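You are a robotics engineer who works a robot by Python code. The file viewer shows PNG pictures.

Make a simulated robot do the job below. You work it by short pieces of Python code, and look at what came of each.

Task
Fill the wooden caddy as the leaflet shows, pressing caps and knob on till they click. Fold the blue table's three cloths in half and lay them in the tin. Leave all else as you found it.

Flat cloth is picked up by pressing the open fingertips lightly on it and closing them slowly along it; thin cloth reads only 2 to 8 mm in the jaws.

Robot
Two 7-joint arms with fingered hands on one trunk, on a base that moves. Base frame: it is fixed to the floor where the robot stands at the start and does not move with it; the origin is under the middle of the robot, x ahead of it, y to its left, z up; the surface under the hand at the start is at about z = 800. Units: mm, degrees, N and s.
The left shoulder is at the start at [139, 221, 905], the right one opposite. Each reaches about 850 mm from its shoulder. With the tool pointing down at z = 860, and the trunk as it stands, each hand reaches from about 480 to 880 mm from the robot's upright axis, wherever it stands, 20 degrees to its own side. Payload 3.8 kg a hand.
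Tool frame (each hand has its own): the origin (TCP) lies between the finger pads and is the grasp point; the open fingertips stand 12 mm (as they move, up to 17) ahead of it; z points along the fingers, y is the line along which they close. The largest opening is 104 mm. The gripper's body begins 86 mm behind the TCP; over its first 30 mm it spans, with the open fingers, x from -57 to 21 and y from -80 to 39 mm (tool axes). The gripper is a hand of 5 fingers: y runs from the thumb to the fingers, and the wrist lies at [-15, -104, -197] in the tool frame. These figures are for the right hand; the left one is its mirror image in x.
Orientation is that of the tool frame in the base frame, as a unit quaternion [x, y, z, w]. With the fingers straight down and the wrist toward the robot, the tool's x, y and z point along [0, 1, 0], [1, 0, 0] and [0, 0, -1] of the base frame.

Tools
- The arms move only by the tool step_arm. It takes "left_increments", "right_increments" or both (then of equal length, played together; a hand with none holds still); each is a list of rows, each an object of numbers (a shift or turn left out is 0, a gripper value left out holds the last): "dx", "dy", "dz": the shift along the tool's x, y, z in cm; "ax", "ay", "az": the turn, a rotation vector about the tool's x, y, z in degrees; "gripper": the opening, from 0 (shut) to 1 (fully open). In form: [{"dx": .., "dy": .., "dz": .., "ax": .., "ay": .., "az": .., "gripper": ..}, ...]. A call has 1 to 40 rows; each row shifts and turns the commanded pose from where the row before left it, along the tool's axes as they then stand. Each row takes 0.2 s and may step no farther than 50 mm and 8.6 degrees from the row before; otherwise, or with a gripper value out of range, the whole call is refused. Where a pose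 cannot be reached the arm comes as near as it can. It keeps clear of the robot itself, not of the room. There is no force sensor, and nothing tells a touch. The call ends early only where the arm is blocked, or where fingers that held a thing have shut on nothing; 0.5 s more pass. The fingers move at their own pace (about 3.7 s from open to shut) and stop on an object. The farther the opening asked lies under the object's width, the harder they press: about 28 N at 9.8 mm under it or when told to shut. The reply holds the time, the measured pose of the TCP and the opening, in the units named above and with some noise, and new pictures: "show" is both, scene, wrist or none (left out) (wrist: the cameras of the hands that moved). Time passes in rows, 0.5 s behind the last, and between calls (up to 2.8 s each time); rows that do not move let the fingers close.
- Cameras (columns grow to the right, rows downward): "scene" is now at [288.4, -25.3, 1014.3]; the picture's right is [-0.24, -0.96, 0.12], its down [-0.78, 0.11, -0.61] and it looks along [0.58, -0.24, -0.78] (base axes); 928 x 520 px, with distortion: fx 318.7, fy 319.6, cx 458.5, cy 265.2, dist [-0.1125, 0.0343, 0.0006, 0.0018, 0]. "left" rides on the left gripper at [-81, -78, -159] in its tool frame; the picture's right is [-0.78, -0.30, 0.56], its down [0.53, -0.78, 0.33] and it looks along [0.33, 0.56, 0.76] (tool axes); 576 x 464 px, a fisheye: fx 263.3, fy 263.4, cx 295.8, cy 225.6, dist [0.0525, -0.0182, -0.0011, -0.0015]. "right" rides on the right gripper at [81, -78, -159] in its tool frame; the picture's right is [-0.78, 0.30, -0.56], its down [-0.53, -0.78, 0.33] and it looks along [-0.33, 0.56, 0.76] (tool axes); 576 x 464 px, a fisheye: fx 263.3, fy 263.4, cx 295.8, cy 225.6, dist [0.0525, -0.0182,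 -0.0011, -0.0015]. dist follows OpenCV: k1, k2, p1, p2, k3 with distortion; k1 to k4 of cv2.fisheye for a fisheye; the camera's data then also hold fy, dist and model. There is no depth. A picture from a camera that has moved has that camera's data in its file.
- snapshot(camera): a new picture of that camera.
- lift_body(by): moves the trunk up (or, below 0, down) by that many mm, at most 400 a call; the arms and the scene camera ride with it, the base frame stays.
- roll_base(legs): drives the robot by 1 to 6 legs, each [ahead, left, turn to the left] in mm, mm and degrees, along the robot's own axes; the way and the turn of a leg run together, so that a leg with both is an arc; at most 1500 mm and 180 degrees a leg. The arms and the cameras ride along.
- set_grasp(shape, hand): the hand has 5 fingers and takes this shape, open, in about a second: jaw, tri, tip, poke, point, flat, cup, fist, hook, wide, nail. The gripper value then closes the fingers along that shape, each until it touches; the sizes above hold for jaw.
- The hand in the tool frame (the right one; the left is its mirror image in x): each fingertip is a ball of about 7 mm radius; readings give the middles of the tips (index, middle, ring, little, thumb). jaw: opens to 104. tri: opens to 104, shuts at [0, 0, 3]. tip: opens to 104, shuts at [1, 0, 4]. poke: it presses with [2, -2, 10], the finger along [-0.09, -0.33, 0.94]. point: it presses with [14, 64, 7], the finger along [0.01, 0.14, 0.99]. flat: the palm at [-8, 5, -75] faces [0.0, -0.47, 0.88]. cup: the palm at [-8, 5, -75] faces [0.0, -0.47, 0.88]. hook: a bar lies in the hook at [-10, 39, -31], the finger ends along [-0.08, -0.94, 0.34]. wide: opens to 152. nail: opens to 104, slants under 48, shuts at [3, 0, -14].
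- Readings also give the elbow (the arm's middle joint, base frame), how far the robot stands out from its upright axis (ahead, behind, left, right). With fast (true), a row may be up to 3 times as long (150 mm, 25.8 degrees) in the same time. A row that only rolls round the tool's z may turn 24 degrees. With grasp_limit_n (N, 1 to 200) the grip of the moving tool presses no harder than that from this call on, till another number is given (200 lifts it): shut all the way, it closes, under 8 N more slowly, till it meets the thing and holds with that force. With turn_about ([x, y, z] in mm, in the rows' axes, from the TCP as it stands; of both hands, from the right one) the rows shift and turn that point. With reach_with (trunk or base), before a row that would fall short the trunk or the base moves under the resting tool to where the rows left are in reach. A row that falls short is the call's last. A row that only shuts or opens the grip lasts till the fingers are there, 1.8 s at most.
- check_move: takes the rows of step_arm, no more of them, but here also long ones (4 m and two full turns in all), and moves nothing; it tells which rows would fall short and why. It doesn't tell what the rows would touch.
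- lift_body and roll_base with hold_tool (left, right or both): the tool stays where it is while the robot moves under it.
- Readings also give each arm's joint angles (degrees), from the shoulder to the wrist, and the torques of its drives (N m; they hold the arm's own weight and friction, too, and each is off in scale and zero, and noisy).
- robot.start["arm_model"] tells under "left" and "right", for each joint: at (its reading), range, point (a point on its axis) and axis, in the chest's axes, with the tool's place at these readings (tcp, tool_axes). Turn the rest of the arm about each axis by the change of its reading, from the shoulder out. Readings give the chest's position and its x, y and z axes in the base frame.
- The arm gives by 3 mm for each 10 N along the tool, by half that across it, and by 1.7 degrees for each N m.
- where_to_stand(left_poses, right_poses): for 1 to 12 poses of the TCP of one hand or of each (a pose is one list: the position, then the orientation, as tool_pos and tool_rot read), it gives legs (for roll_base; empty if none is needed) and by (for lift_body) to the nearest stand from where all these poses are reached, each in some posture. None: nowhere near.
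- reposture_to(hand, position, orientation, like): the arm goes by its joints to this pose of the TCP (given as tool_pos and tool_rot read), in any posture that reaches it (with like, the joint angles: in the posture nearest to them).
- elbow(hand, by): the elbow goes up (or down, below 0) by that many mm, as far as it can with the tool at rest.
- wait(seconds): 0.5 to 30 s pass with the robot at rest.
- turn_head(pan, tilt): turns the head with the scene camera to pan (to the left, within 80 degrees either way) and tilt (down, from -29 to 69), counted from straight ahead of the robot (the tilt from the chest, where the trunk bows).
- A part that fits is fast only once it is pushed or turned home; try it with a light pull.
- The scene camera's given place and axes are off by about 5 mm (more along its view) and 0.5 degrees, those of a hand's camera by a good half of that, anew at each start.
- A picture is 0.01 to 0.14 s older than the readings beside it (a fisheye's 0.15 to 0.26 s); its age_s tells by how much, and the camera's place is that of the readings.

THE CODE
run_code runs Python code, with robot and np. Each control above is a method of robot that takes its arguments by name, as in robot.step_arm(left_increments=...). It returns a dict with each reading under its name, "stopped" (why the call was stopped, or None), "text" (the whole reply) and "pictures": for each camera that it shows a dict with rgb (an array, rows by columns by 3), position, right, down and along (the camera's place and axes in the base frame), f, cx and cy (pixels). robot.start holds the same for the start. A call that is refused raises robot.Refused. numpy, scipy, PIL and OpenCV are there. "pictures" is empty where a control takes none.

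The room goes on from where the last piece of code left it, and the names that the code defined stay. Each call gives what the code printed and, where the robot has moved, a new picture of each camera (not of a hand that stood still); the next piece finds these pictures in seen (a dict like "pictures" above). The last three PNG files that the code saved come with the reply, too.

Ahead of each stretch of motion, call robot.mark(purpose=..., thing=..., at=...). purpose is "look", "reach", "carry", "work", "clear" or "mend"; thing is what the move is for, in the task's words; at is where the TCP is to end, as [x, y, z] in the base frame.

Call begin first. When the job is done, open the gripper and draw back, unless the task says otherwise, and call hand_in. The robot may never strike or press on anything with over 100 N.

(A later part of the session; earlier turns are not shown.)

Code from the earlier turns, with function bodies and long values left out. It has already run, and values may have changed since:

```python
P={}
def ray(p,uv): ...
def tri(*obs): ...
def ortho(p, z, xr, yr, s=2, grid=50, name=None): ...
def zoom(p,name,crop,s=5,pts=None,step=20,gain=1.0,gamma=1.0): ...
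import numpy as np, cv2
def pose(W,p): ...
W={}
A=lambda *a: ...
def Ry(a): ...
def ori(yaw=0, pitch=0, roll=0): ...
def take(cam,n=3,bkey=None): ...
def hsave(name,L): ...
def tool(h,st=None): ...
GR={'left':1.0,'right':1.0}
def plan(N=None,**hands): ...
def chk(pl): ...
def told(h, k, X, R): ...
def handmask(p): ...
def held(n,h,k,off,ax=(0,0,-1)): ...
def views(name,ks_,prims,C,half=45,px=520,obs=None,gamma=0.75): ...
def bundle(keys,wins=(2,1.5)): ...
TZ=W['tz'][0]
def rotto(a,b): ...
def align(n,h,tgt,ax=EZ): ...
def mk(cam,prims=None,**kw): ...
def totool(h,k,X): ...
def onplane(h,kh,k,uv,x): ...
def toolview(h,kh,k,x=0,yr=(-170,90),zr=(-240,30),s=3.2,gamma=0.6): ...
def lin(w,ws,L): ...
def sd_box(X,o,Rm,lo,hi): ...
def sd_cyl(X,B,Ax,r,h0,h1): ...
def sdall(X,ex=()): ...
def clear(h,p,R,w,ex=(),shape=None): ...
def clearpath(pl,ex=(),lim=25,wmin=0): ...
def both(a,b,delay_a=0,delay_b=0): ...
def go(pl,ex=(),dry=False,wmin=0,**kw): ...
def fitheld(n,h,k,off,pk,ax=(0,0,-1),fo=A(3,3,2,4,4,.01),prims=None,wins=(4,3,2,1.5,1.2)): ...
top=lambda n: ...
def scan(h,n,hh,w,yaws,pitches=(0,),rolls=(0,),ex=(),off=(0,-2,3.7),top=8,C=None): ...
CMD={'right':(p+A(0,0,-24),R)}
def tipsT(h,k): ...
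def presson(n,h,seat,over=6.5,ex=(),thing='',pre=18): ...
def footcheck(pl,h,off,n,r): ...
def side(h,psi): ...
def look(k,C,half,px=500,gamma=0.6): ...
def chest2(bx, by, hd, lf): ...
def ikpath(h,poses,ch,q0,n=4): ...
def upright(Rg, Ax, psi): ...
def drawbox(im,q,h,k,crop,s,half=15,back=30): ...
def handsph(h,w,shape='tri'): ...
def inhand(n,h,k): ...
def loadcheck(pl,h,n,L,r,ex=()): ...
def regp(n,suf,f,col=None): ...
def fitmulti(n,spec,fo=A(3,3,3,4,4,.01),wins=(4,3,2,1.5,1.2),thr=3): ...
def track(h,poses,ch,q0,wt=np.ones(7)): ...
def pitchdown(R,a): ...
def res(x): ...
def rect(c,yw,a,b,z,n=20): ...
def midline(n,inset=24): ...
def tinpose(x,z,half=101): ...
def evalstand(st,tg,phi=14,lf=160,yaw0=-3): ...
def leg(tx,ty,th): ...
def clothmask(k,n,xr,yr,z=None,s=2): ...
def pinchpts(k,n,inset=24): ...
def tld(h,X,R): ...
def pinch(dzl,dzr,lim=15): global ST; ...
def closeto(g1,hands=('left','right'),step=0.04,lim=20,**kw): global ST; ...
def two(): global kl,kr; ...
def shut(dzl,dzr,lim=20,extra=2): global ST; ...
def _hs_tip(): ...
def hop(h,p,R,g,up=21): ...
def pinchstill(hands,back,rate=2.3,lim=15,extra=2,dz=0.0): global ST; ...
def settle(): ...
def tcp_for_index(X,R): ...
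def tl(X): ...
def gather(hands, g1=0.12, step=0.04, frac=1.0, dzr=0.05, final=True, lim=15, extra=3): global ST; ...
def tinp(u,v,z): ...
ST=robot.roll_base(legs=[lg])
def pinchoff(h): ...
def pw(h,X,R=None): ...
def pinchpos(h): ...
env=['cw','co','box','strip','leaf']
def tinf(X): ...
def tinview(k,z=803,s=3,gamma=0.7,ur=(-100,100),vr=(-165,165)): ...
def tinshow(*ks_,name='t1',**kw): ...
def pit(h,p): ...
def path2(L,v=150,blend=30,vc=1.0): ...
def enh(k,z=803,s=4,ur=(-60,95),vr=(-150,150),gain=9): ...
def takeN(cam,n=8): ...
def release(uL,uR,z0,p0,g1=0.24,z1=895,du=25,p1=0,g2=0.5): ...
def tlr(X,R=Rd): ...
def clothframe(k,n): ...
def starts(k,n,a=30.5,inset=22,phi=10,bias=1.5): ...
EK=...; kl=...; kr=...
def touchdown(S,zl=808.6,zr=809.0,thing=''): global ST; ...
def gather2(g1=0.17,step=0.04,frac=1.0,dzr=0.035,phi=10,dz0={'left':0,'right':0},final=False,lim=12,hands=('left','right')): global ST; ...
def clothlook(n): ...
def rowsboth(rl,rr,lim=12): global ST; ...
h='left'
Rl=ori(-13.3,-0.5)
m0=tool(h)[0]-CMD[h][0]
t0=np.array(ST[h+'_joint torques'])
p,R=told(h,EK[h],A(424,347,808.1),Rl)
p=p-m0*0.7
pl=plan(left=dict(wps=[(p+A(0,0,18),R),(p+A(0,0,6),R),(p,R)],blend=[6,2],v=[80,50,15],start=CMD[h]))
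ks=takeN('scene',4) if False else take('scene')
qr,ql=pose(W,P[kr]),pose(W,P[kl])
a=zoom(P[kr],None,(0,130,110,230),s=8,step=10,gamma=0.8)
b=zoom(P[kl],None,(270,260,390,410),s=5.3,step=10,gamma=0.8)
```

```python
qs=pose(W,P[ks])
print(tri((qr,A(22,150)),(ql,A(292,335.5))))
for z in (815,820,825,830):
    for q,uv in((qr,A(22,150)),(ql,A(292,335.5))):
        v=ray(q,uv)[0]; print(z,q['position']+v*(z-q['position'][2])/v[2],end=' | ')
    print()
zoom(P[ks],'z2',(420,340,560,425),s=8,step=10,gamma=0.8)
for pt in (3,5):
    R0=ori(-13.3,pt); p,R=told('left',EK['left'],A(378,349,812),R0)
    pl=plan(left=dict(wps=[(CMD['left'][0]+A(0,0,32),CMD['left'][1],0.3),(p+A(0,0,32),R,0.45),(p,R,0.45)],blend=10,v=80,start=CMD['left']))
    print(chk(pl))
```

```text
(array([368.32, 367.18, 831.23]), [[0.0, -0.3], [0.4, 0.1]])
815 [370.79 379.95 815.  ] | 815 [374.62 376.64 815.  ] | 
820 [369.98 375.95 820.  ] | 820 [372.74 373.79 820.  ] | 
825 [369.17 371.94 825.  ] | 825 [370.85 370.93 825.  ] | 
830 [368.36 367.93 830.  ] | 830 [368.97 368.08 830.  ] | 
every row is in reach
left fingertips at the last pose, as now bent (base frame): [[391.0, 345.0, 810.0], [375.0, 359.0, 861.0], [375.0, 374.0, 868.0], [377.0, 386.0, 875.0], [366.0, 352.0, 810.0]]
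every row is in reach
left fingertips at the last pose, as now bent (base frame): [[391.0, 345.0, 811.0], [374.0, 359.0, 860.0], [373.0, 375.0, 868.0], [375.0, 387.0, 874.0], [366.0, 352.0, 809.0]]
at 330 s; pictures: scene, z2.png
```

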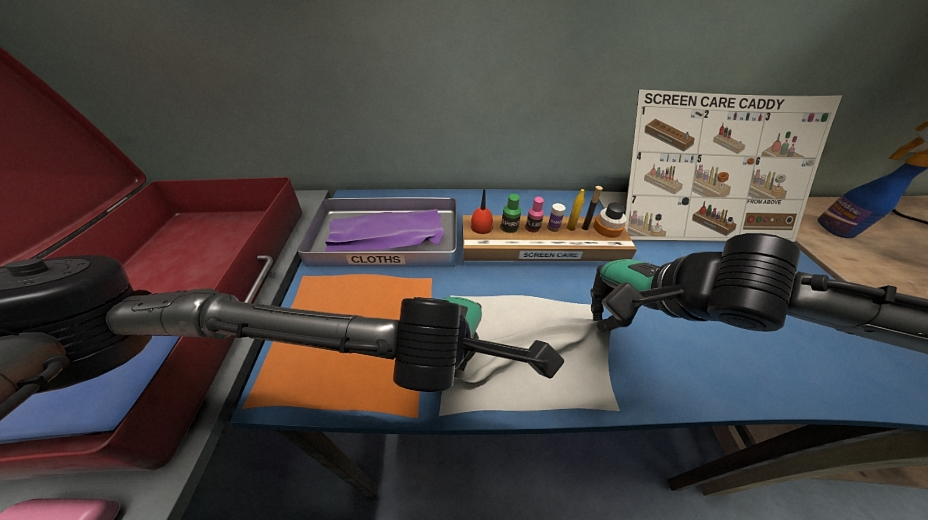

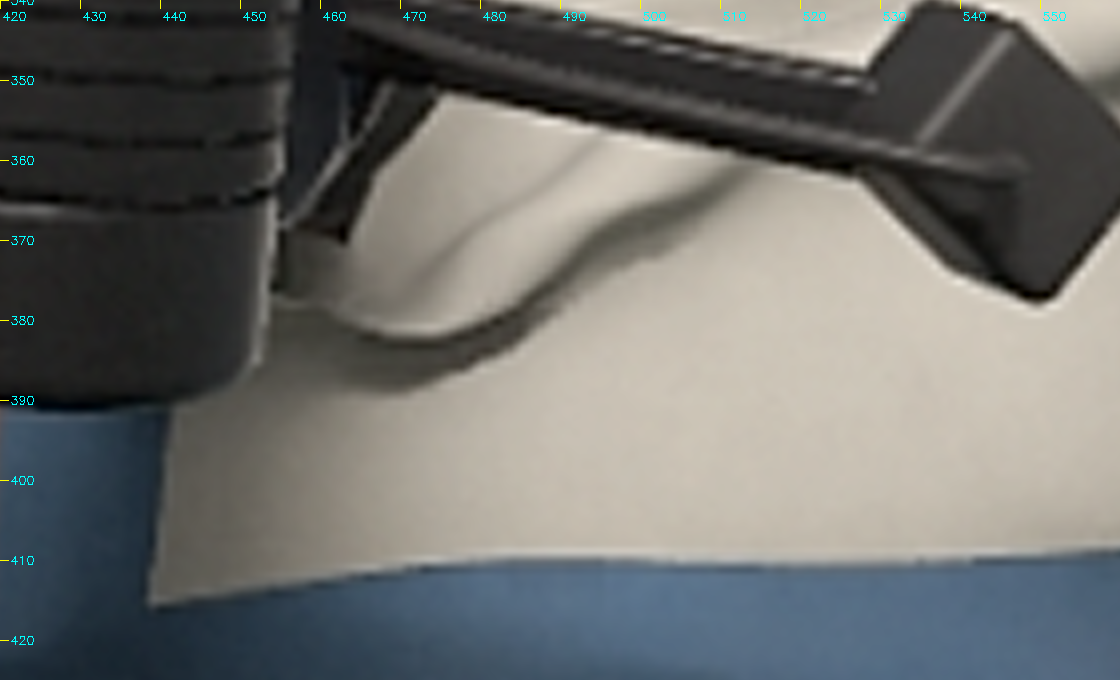

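```python
h='left'
R0=ori(-13.3,3.0); th=A(346,357,0); c=th+31.3*R0[:,1]; c[2]=810.7
p,R=told(h,EK[h],c,R0); p=p-A(0.2,-0.3,-0.1)
p1=p+A(32,-2,0)
pc,Rc=CMD[h]
pl=plan(left=dict(wps=[(pc+A(0,0,10),Rc,0.22),(pc+A(0,0,42),Rc,0.34),(p+A(0,0,42),R,0.45),(p+A(0,0,6),R,0.45),(p,R,0.45)],blend=[3,14,14,2],v=[50,90,90,70,15],start=CMD[h]))
robot.mark(purpose="mend", thing="white cloth", at=p.round().tolist())
t0=np.array(ST[h+'_joint torques'])
if go(pl,ex=('table',)):
    CMD[h]=(p,R); print([ST[h+'_fingertips'][i] for i in(0,4)])
settle(); two()
views('v2',[kr,kl],[],tool('left')[0]*A(1,1,0)+A(0,0,TZ+10),half=55,px=700)
```

```text
left 12 rows; near: {}
  hand-hand (69, 0)
  left miss [ 0.71 -0.46  0.24] [0.2  0.13 0.06]
  left [378.4 350.4 812.8] w 46.5 q [80.7, 31.1, -95.7, 134.7, 26.4, -93.2, 91.7] elb [336.9, 712.0, 1012.0]
  t 332.4 stopped None chest [36.5, 376.4, 1112.8]
[[-0.3, 29.6, 3.8], [0.8, -31.0, 3.0]]
at 332 s; pictures: scene, left, v2.png
```

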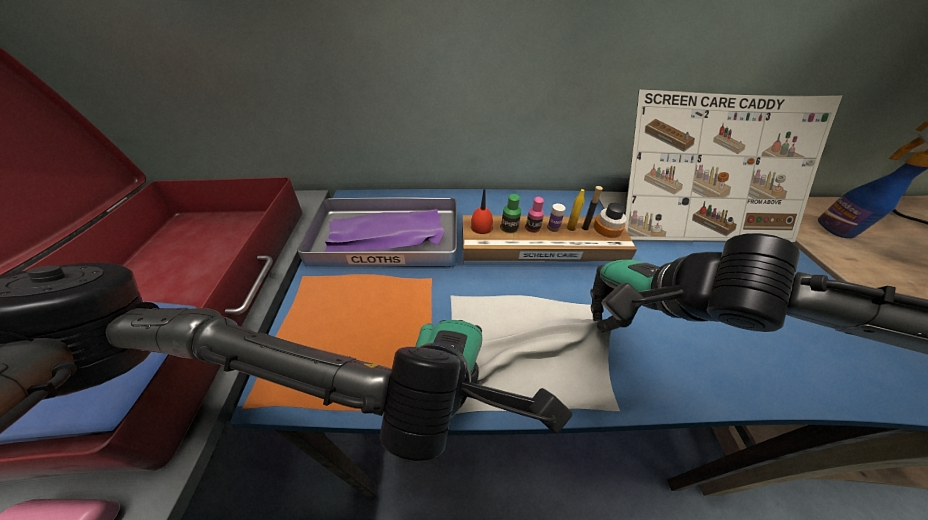

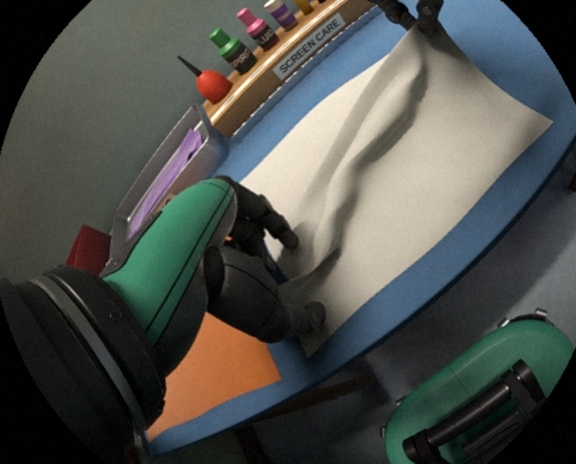

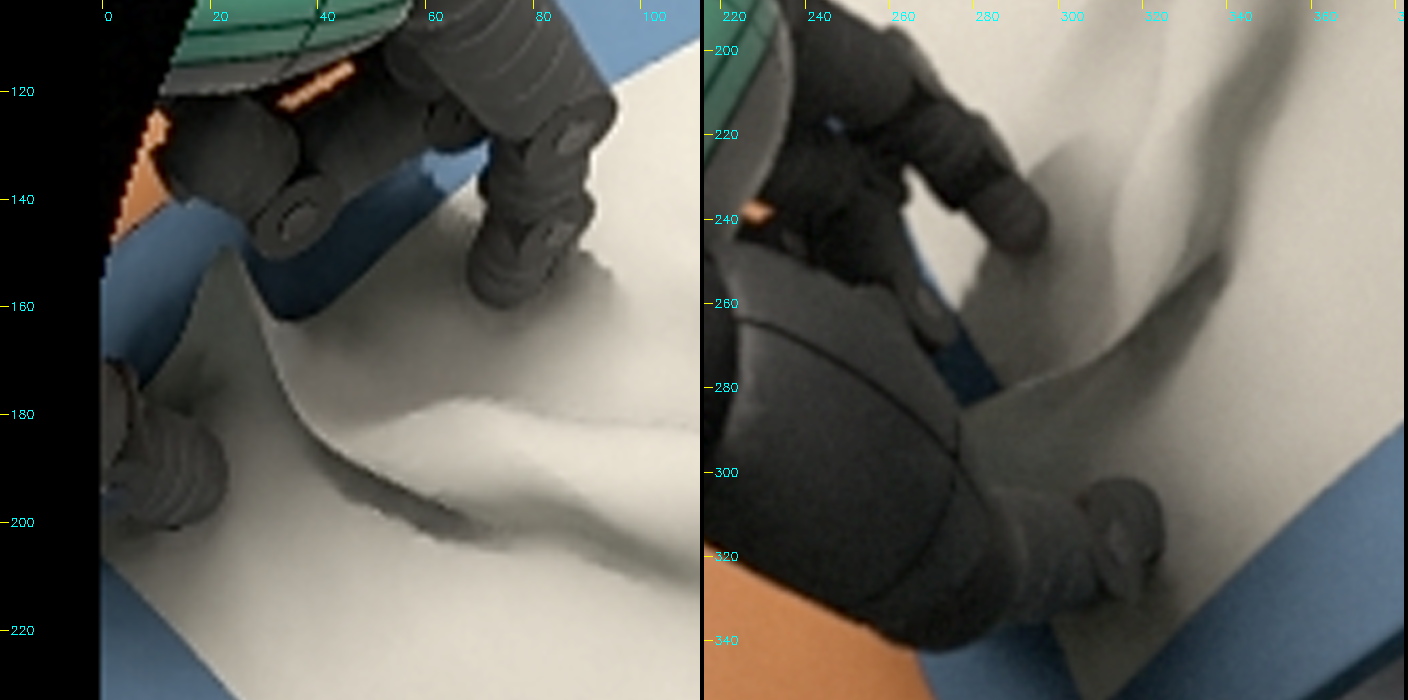

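```python
def slide(h,d,v=35,R=None,g=None):
    pc,Rc=CMD[h]; R=Rc if R is None else R
    pl=plan(**{h:dict(wps=[(pc+A(*d),R,g)],v=v,start=CMD[h])})
    ok=go(pl,ex=('table',))
    CMD[h]=(pc+A(*d),R) if ok else tool(h)
    print([ST[h+'_fingertips'][i] for i in(0,4)])
def lookw():
    settle(); two()
    views('v2',[kr,kl],[],tool('left')[0]*A(1,1,0)+A(0,0,TZ+10),half=55,px=700)
    hsave('o1',[ortho(pose(W,P[k]),TZ+1,(300,600),(100,420),s=2.5,grid=50) for k in(kr,kl)])
robot.mark(purpose="mend", thing="white cloth", at=(CMD['left'][0]+A(38,-2,0)).round().tolist())
slide('left',(38,-2,-0.7))
lookw()
```

```text
left 8 rows; near: {}
  hand-hand (97, 6)
  left miss [-0.19 -1.06 -0.26] [0.29 0.2  0.06]
  left [415.5 347.8 811.6] w 28.3 q [82.1, 31.7, -94.4, 128.9, 28.7, -87.8, 88.0] elb [338.0, 713.9, 1019.8]
  t 334.5 stopped None chest [36.5, 376.2, 1113.7]
[[-0.9, 17.9, 4.2], [0.4, -21.8, 2.7]]
at 335 s; pictures: scene, left, v2.png, o1.png
```

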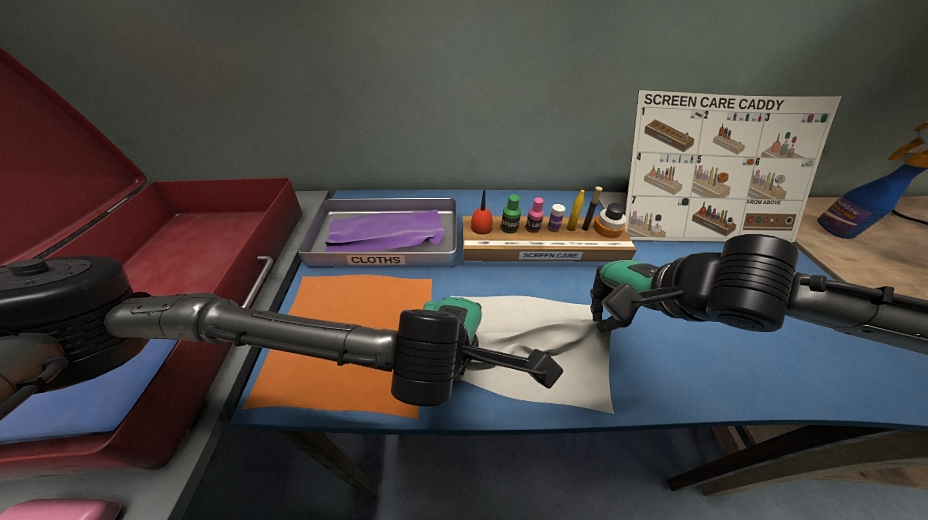

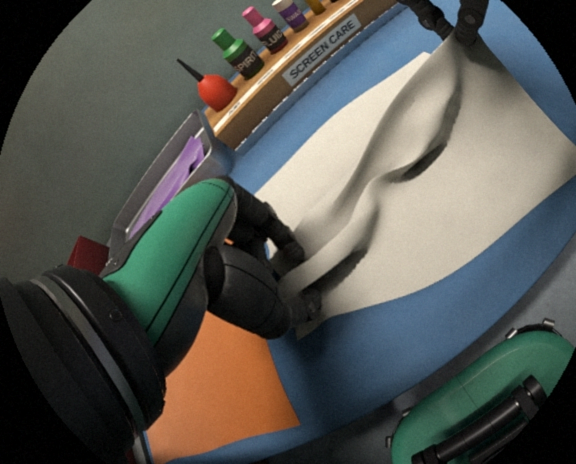

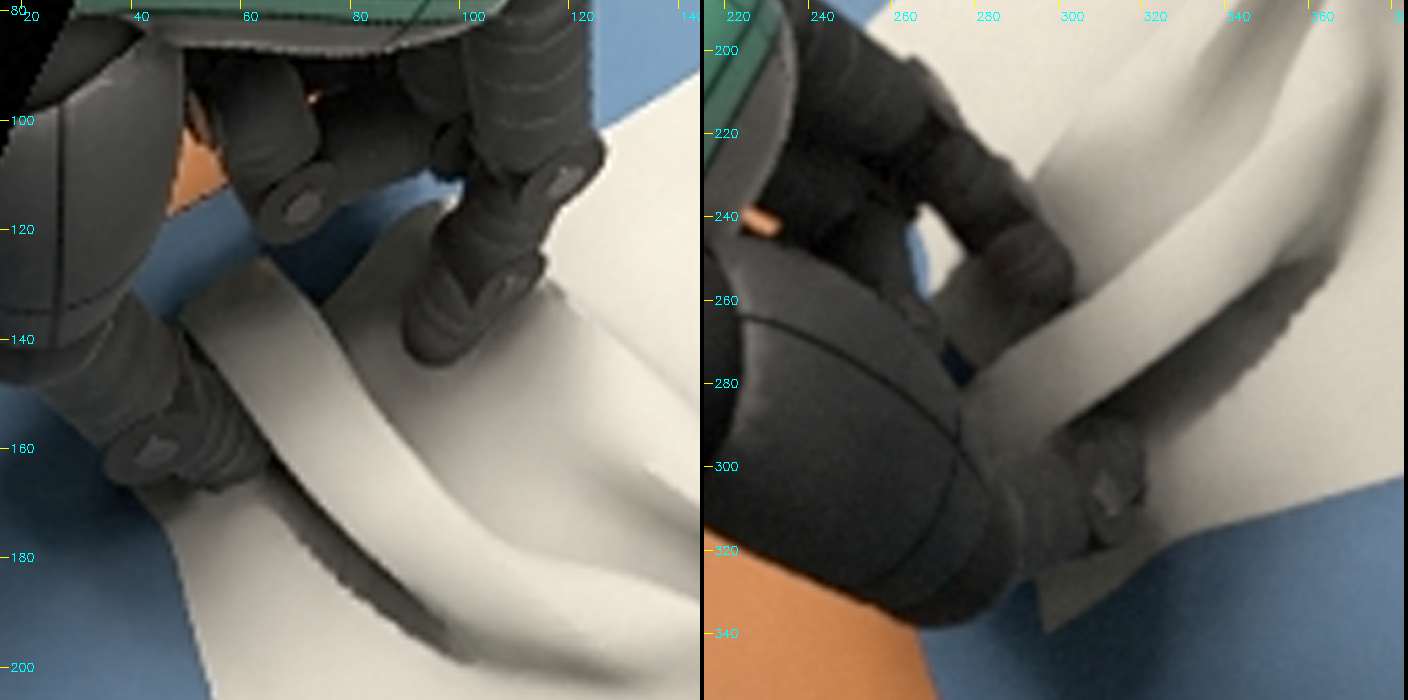

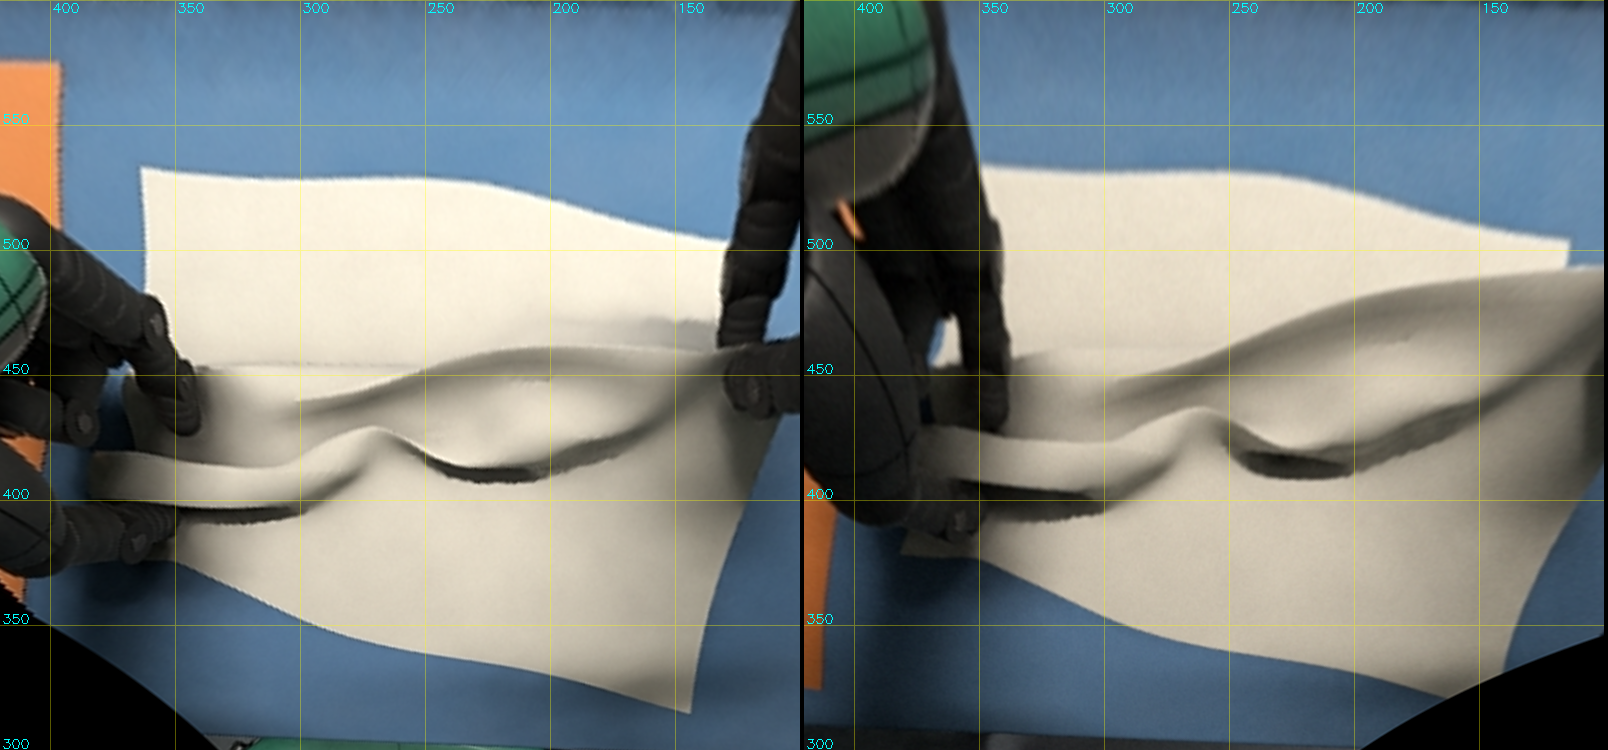

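```python
h='left'; print(GR, ST['text'][:900])
pc,Rc=CMD[h]
g=0.62
pa=pc+A(-37,3,0.9)
pl=plan(left=dict(wps=[(pa,Rc,g)],v=40,start=CMD[h]))
robot.mark(purpose="mend", thing="white cloth", at=pa.round().tolist())
ok=go(pl,ex=('table',)); CMD[h]=(pa,Rc) if ok else tool(h)
print([ST[h+'_fingertips'][i] for i in(0,4)])
lookw()
```

```text
{'left': 0.45, 'right': 0.0} clock: 334.5
left_tool_pos: [415.5, 347.8, 811.6]
left_tool_rot: [0.783, 0.621, 0.02, 0.017]
left_width: 28.3
left_shape: tip
left_fingertips: [[-0.9, 17.9, 4.2], [7.8, -4.0, -54.3], [24.8, -6.5, -62.5], [35.4, -6.4, -66.2], [0.4, -21.8, 2.7]]
left_joint angles: [82.1, 31.7, -94.4, 128.9, 28.7, -87.8, 88.0]
left_joint torques: [9.49, 0.83, 5.38, 1.37, -0.84, 0.15, -0.03]
left_elbow: [338.0, 713.9, 1019.8]
right_tool_pos: [422.4, 145.0, 858.1]
right_tool_rot: [0.663, 0.748, -0.006, -0.006]
right_width: 8.0
right_shape: tip
right_fingertips: [[0.7, 7.1, 2.5], [-8.3, -1.8, -59.1], [-26.8, -4.9, -65.9], [-36.9, -6.0, -69.9], [0.2, -6.3, 0.7]]
right_joint angles: [85.9, 83.6, -85.8, 141.2, 50.8, -62.5, 57.7]
right_joint torques: [6.04, 2.11, 4.76, 0.49, -0.34, 0.34, 0.08]
right_elbow: [116.0, -134.6, 1093.0]
left joints allow a turn about the tool's z of: [250.0, -80.0]
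trunk travel left (dow
  left 8 rows; near: {}
  hand-hand (98, 0)
  left miss [-0.49 -0.56  0.04] [0.2  0.13 0.06]
  left [378.2 351.3 812.8] w 65.8 q [81.4, 31.2, -96.2, 134.8, 26.9, -92.9, 92.1] elb [337.9, 712.1, 1014.1]
  t 336.7 stopped None chest [36.1, 376.3, 1112.8]
[[0.5, 36.5, 4.2], [0.2, -43.3, 3.3]]
at 337 s; pictures: scene, left, v2.png, o1.png
```

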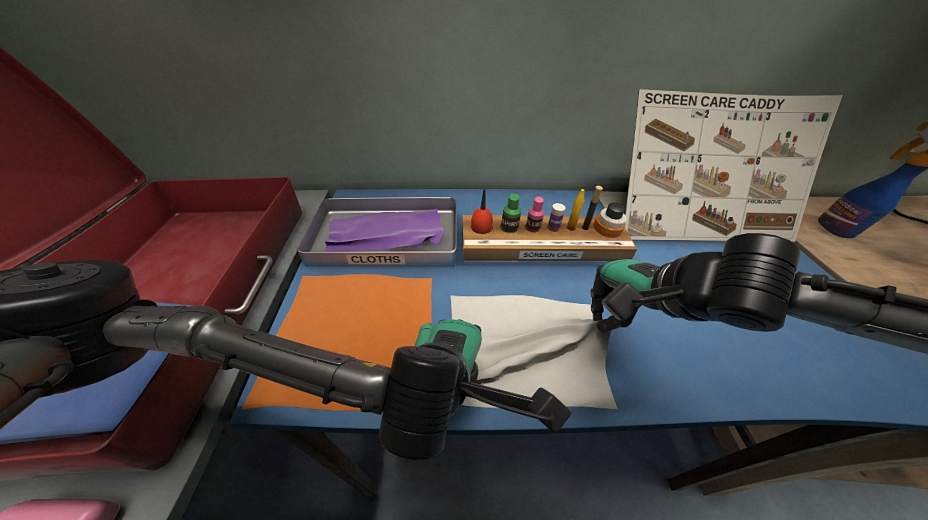

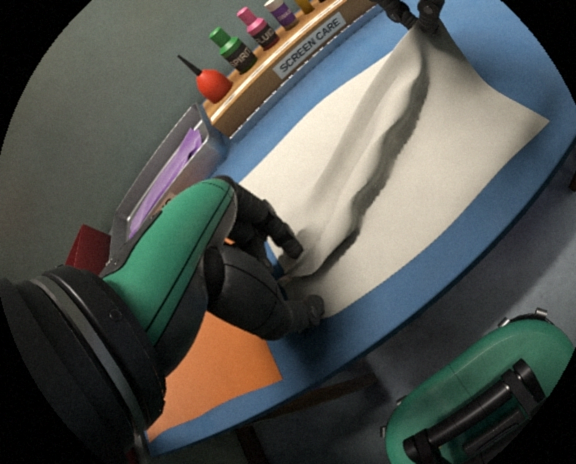

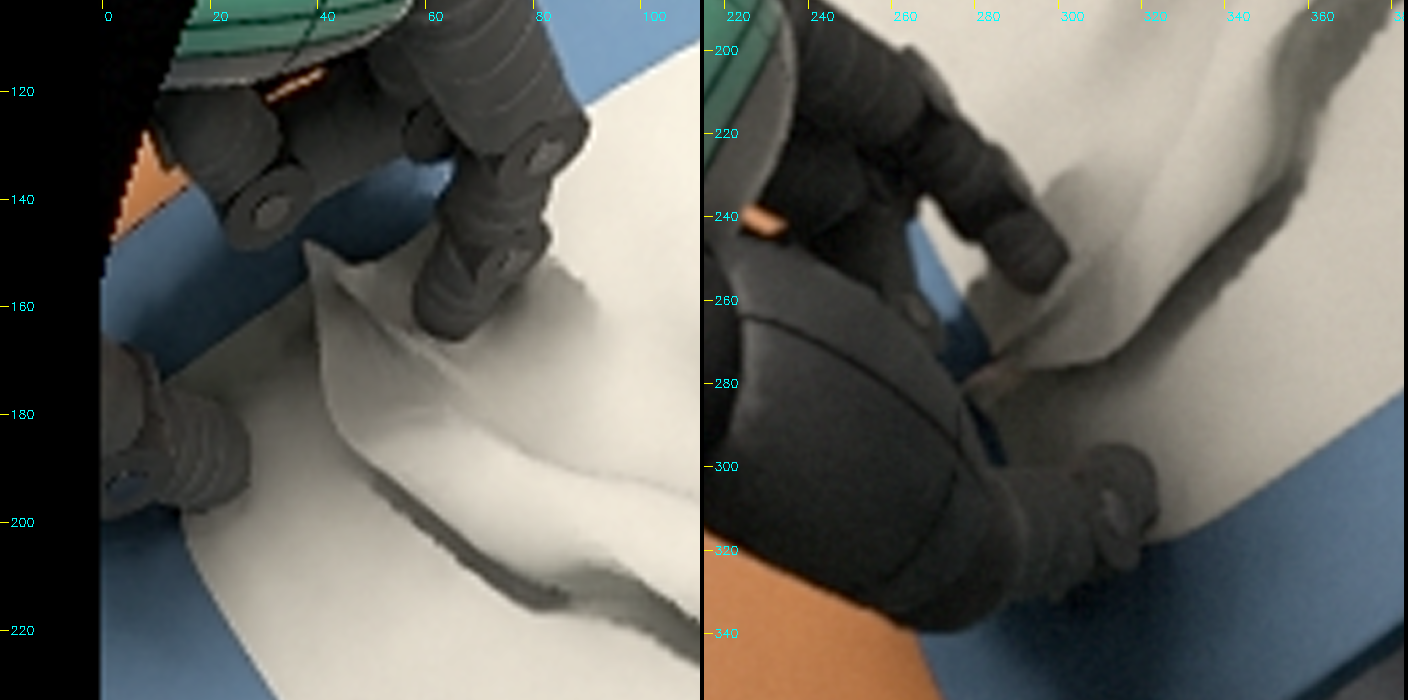

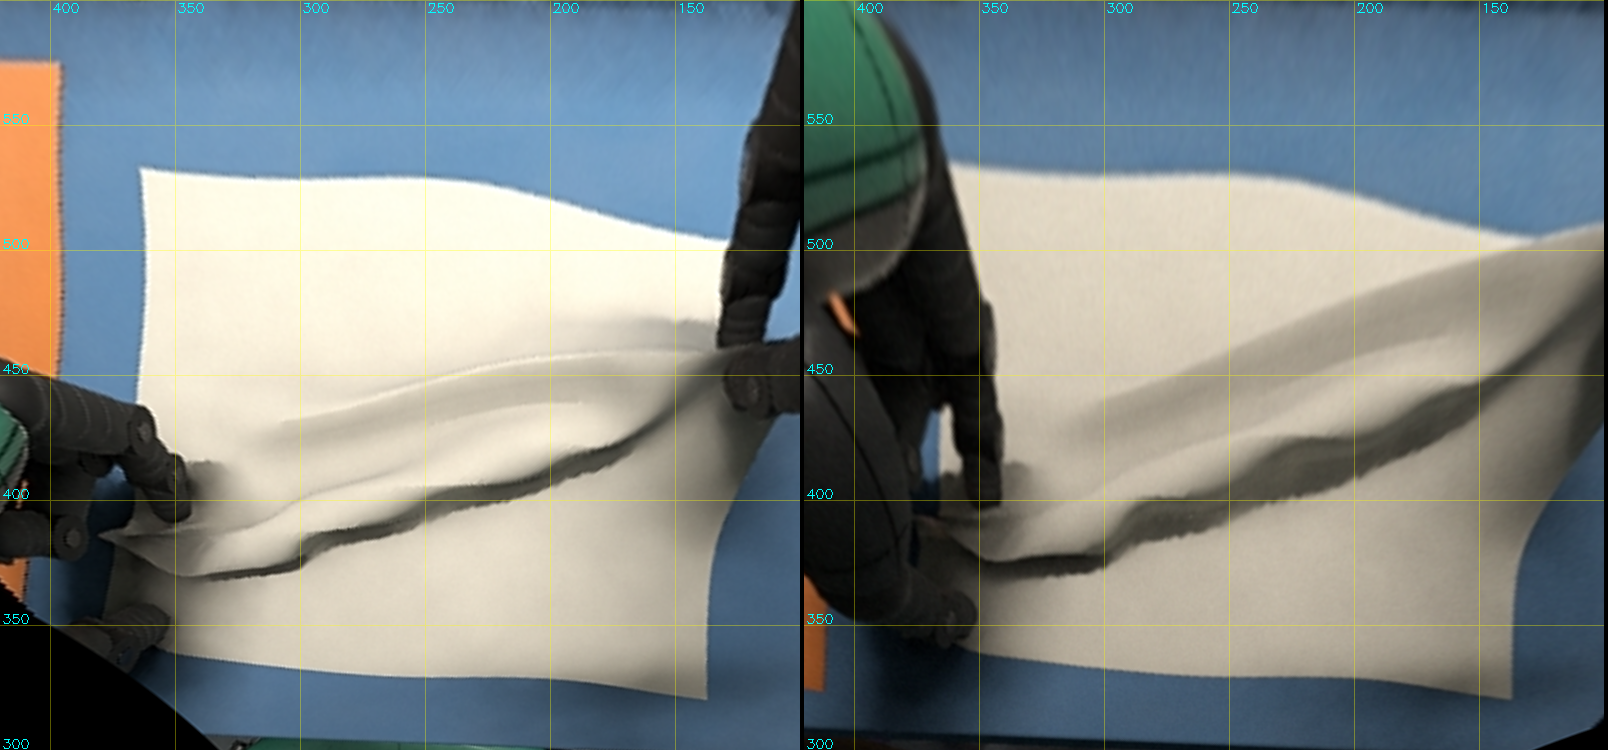

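```python
r=robot.snapshot(camera='left'); print(r['text'][:1800]); print(r.keys())
print(pl['left'][0])
```

```text
taken
dict_keys(['stopped', 'text', 'taken', 'pictures'])
[{'dx': -0.019, 'dy': -0.1257, 'dz': -0.0103, 'ax': 0.0, 'ay': -0.0, 'az': 0.0, 'gripper': 0.4558}, {'dx': -0.057, 'dy': -0.377, 'dz': -0.0308, 'ax': 0.0, 'ay': 0.0, 'az': 0.0, 'gripper': 0.4733}, {'dx': -0.0942, 'dy': -0.6233, 'dz': -0.0509, 'ax': 0.0, 'ay': 0.0, 'az': 0.0, 'gripper': 0.5023}, {'dx': -0.1063, 'dy': -0.7039, 'dz': -0.0575, 'ax': 0.0, 'ay': 0.0, 'az': 0.0, 'gripper': 0.535}, {'dx': -0.1063, 'dy': -0.7039, 'dz': -0.0575, 'ax': 0.0, 'ay': 0.0, 'az': 0.0, 'gripper': 0.5677}, {'dx': -0.0942, 'dy': -0.6233, 'dz': -0.0509, 'ax': 0.0, 'ay': 0.0, 'az': 0.0, 'gripper': 0.5967}, {'dx': -0.057, 'dy': -0.377, 'dz': -0.0308, 'ax': 0.0, 'ay': 0.0, 'az': 0.0, 'gripper': 0.6142}, {'dx': -0.019, 'dy': -0.1257, 'dz': -0.0103, 'ax': 0.0, 'ay': 0.0, 'az': 0.0, 'gripper': 0.62}]
at 337 s; pictures: none, as the robot has not moved
```

```python
ST=robot.wait(seconds=0.5); print(ST['text'][:2500])
```

```text
clock: 337.9
left_tool_pos: [379.0, 351.2, 812.2]
left_tool_rot: [0.783, 0.621, 0.02, 0.018]
left_width: 33.9
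left_shape: tip
left_fingertips: [[0.5, 19.8, 2.9], [8.3, -3.8, -50.5], [25.0, -6.5, -59.3], [35.6, -7.8, -64.5], [-1.1, -26.3, 1.6]]
left_joint angles: [81.4, 31.3, -96.3, 134.7, 26.6, -92.8, 92.1]
left_joint torques: [8.85, 0.46, 5.04, 1.81, -0.88, 0.05, 0.03]
left_elbow: [337.9, 712.1, 1014.1]
right_tool_pos: [422.5, 145.0, 858.0]
right_tool_rot: [0.663, 0.748, -0.006, -0.006]
right_width: 8.0
right_shape: tip
right_fingertips: [[0.7, 7.1, 2.5], [-8.3, -1.8, -59.1], [-26.8, -4.9, -65.9], [-36.9, -6.0, -69.9], [0.2, -6.3, 0.7]]
right_joint angles: [86.0, 83.7, -85.6, 141.2, 51.0, -62.6, 57.6]
right_joint torques: [6.14, 1.93, 4.7, 0.48, -0.35, 0.36, 0.07]
right_elbow: [115.9, -135.0, 1092.1]
trunk travel left (down, up): [-188.0, 269.0]
robot x, y, heading: [12.2, 376.3, -2.1]
stands out: [470.0, 340.0, 410.0, 570.0]
chest position: [36.9, 376.3, 1112.8]
chest axes: [[0.9813, -0.0379, -0.1886], [0.0386, 0.9993, 0.0001], [0.1885, -0.0074, 0.9821]]
head pan, tilt: [0.0, 34.9]
at 338 s; pictures: scene
```

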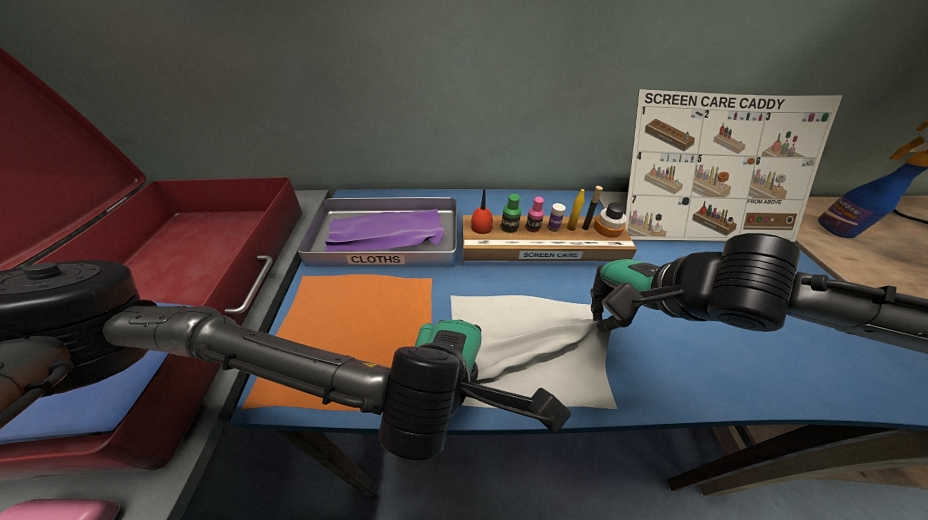

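```python
h='left'; pc,Rc=CMD[h]
R1=ori(-10,-8); IDX=A(0,43,4.3)
c=A(508,343,TZ+4.7)-R1@IDX
p,R=told(h,EK[h],c,R1)
pl=plan(left=dict(wps=[(pc+A(-2,0,0.3),Rc,0.70),(pc+A(0,0,40),Rc,0.70),(p+A(-30,0,34),R,0.7),(p+A(0,0,8),R,0.7),(p,R,0.7)],blend=[1,15,15,3],v=[8,90,130,80,18],start=CMD[h]))
robot.mark(purpose="mend", thing="white cloth", at=p.round().tolist())
ok=go(pl,ex=('table',),grasp_limit_n=5); CMD[h]=(p,R) if ok else tool(h)
print([ST[h+'_fingertips'][i] for i in(0,4)],ST['right_fingertips'][0],ST['right_fingertips'][4])
lookw()
```

```text
left 13 rows; near: {}
  hand-hand (52, 6)
  left miss [ 0.27 -1.14  0.99] [ 0.29 -0.12  0.11]
  left [468.8 349.8 817. ] w 72.4 q [83.1, 28.9, -86.1, 113.9, 45.2, -85.6, 77.1] elb [346.1, 701.1, 1024.1]
  t 341.2 stopped None chest [36.8, 376.3, 1112.4]
[[-0.5, 42.8, 3.9], [-0.5, -43.7, 2.5]] [0.7, 7.1, 2.5] [0.2, -6.3, 0.7]
at 341 s; pictures: scene, left, v2.png, o1.png
```

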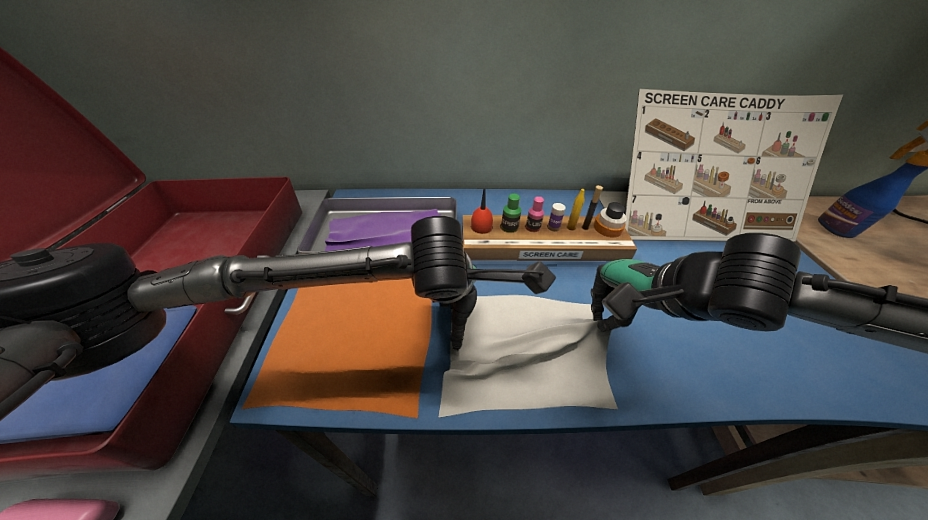

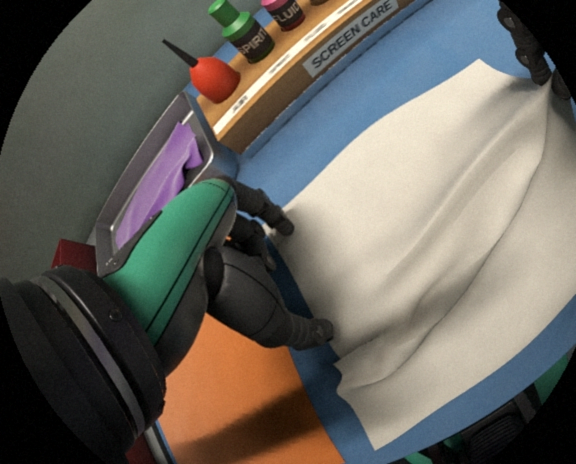

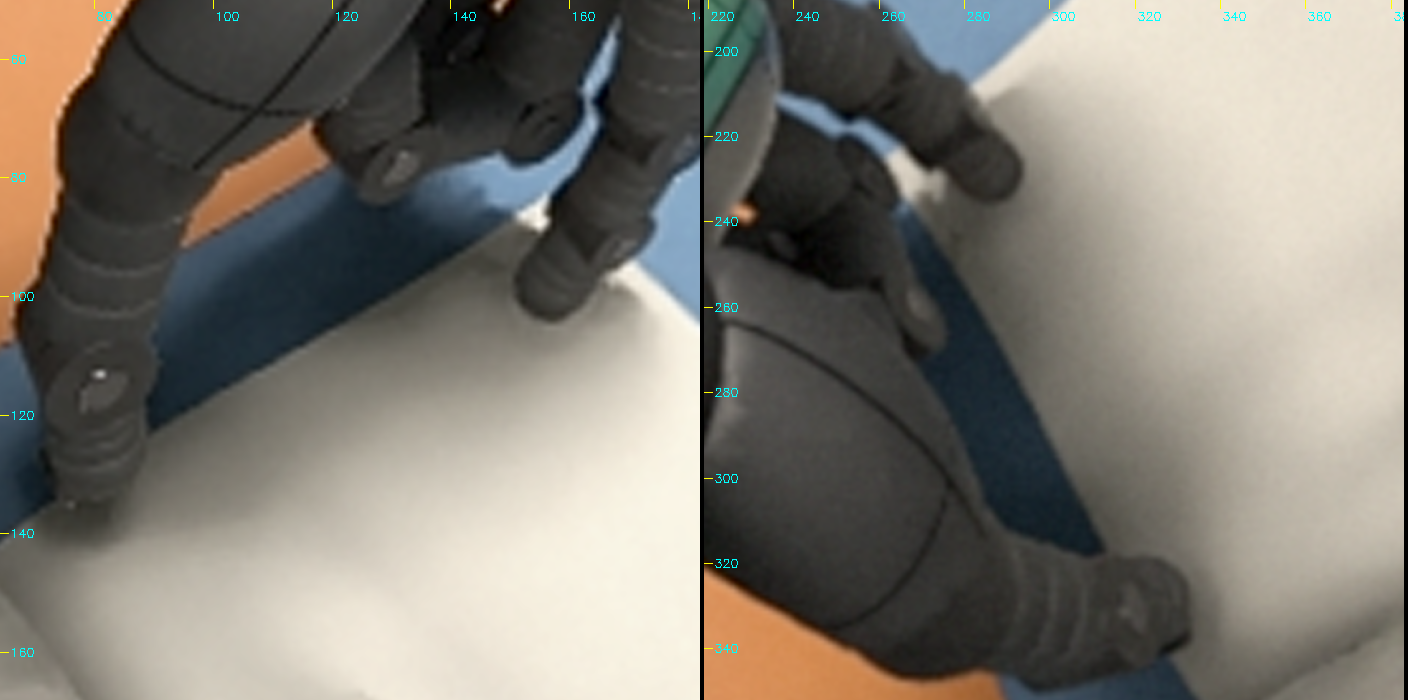

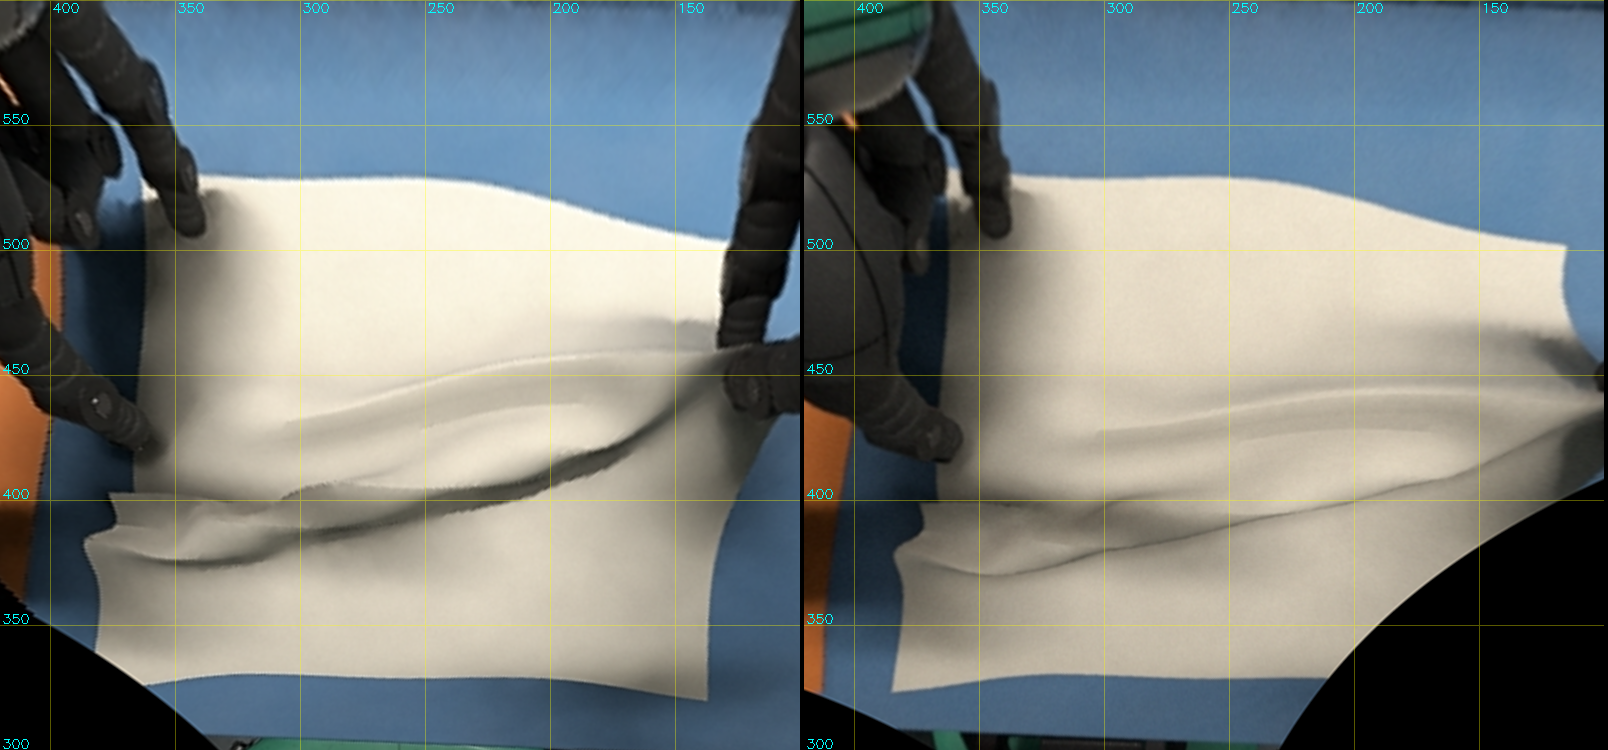

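```python
TL=(CMD['left'][0]+A(48,3,0),CMD['left'][1]); TR=(CMD['right'][0]+A(46,2,-8),CMD['right'][1])
pl=plan(left=dict(wps=[TL],v=50,start=CMD['left']),right=dict(wps=[TR],v=50,start=CMD['right']))
robot.mark(purpose="mend", thing="white cloth", at=TL[0].round().tolist())
ok=go(pl,ex=('table',))
CMD['left'],CMD['right']=(TL,TR) if ok else (tool('left'),tool('right'))
print([ST['left_fingertips'][i] for i in(0,4)],ST['right_fingertips'][0],ST['right_fingertips'][4])
lookw()
```

```text
left 8 rows; near: {'tin': (24.2, 'middle', 7)}
  right 8 rows; near: {}
  hand-hand (72, 7)
  left miss [-0.83 -0.94  0.79] [ 0.37 -0.04  0.02]
  right miss [ 0.65 -0.59  0.54] [-0.09 -0.12  0.33]
  left [515.7 353.  816.8] w 73.1 q [84.0, 27.6, -85.3, 104.7, 47.2, -81.0, 70.6] elb [350.1, 695.0, 1030.0]
  right [468.5 147.2 850.1] w 8.0 q [85.4, 75.9, -84.9, 131.4, 51.7, -61.9, 55.3] elb [153.1, -126.0, 1082.0]
  t 343.3 stopped None chest [35.9, 376.3, 1113.4]
[[-0.2, 45.1, 4.7], [-0.5, -43.7, 2.5]] [0.7, 7.1, 2.5] [0.2, -6.3, 0.7]
at 345 s; pictures: scene, right, left, v2.png, o1.png
```

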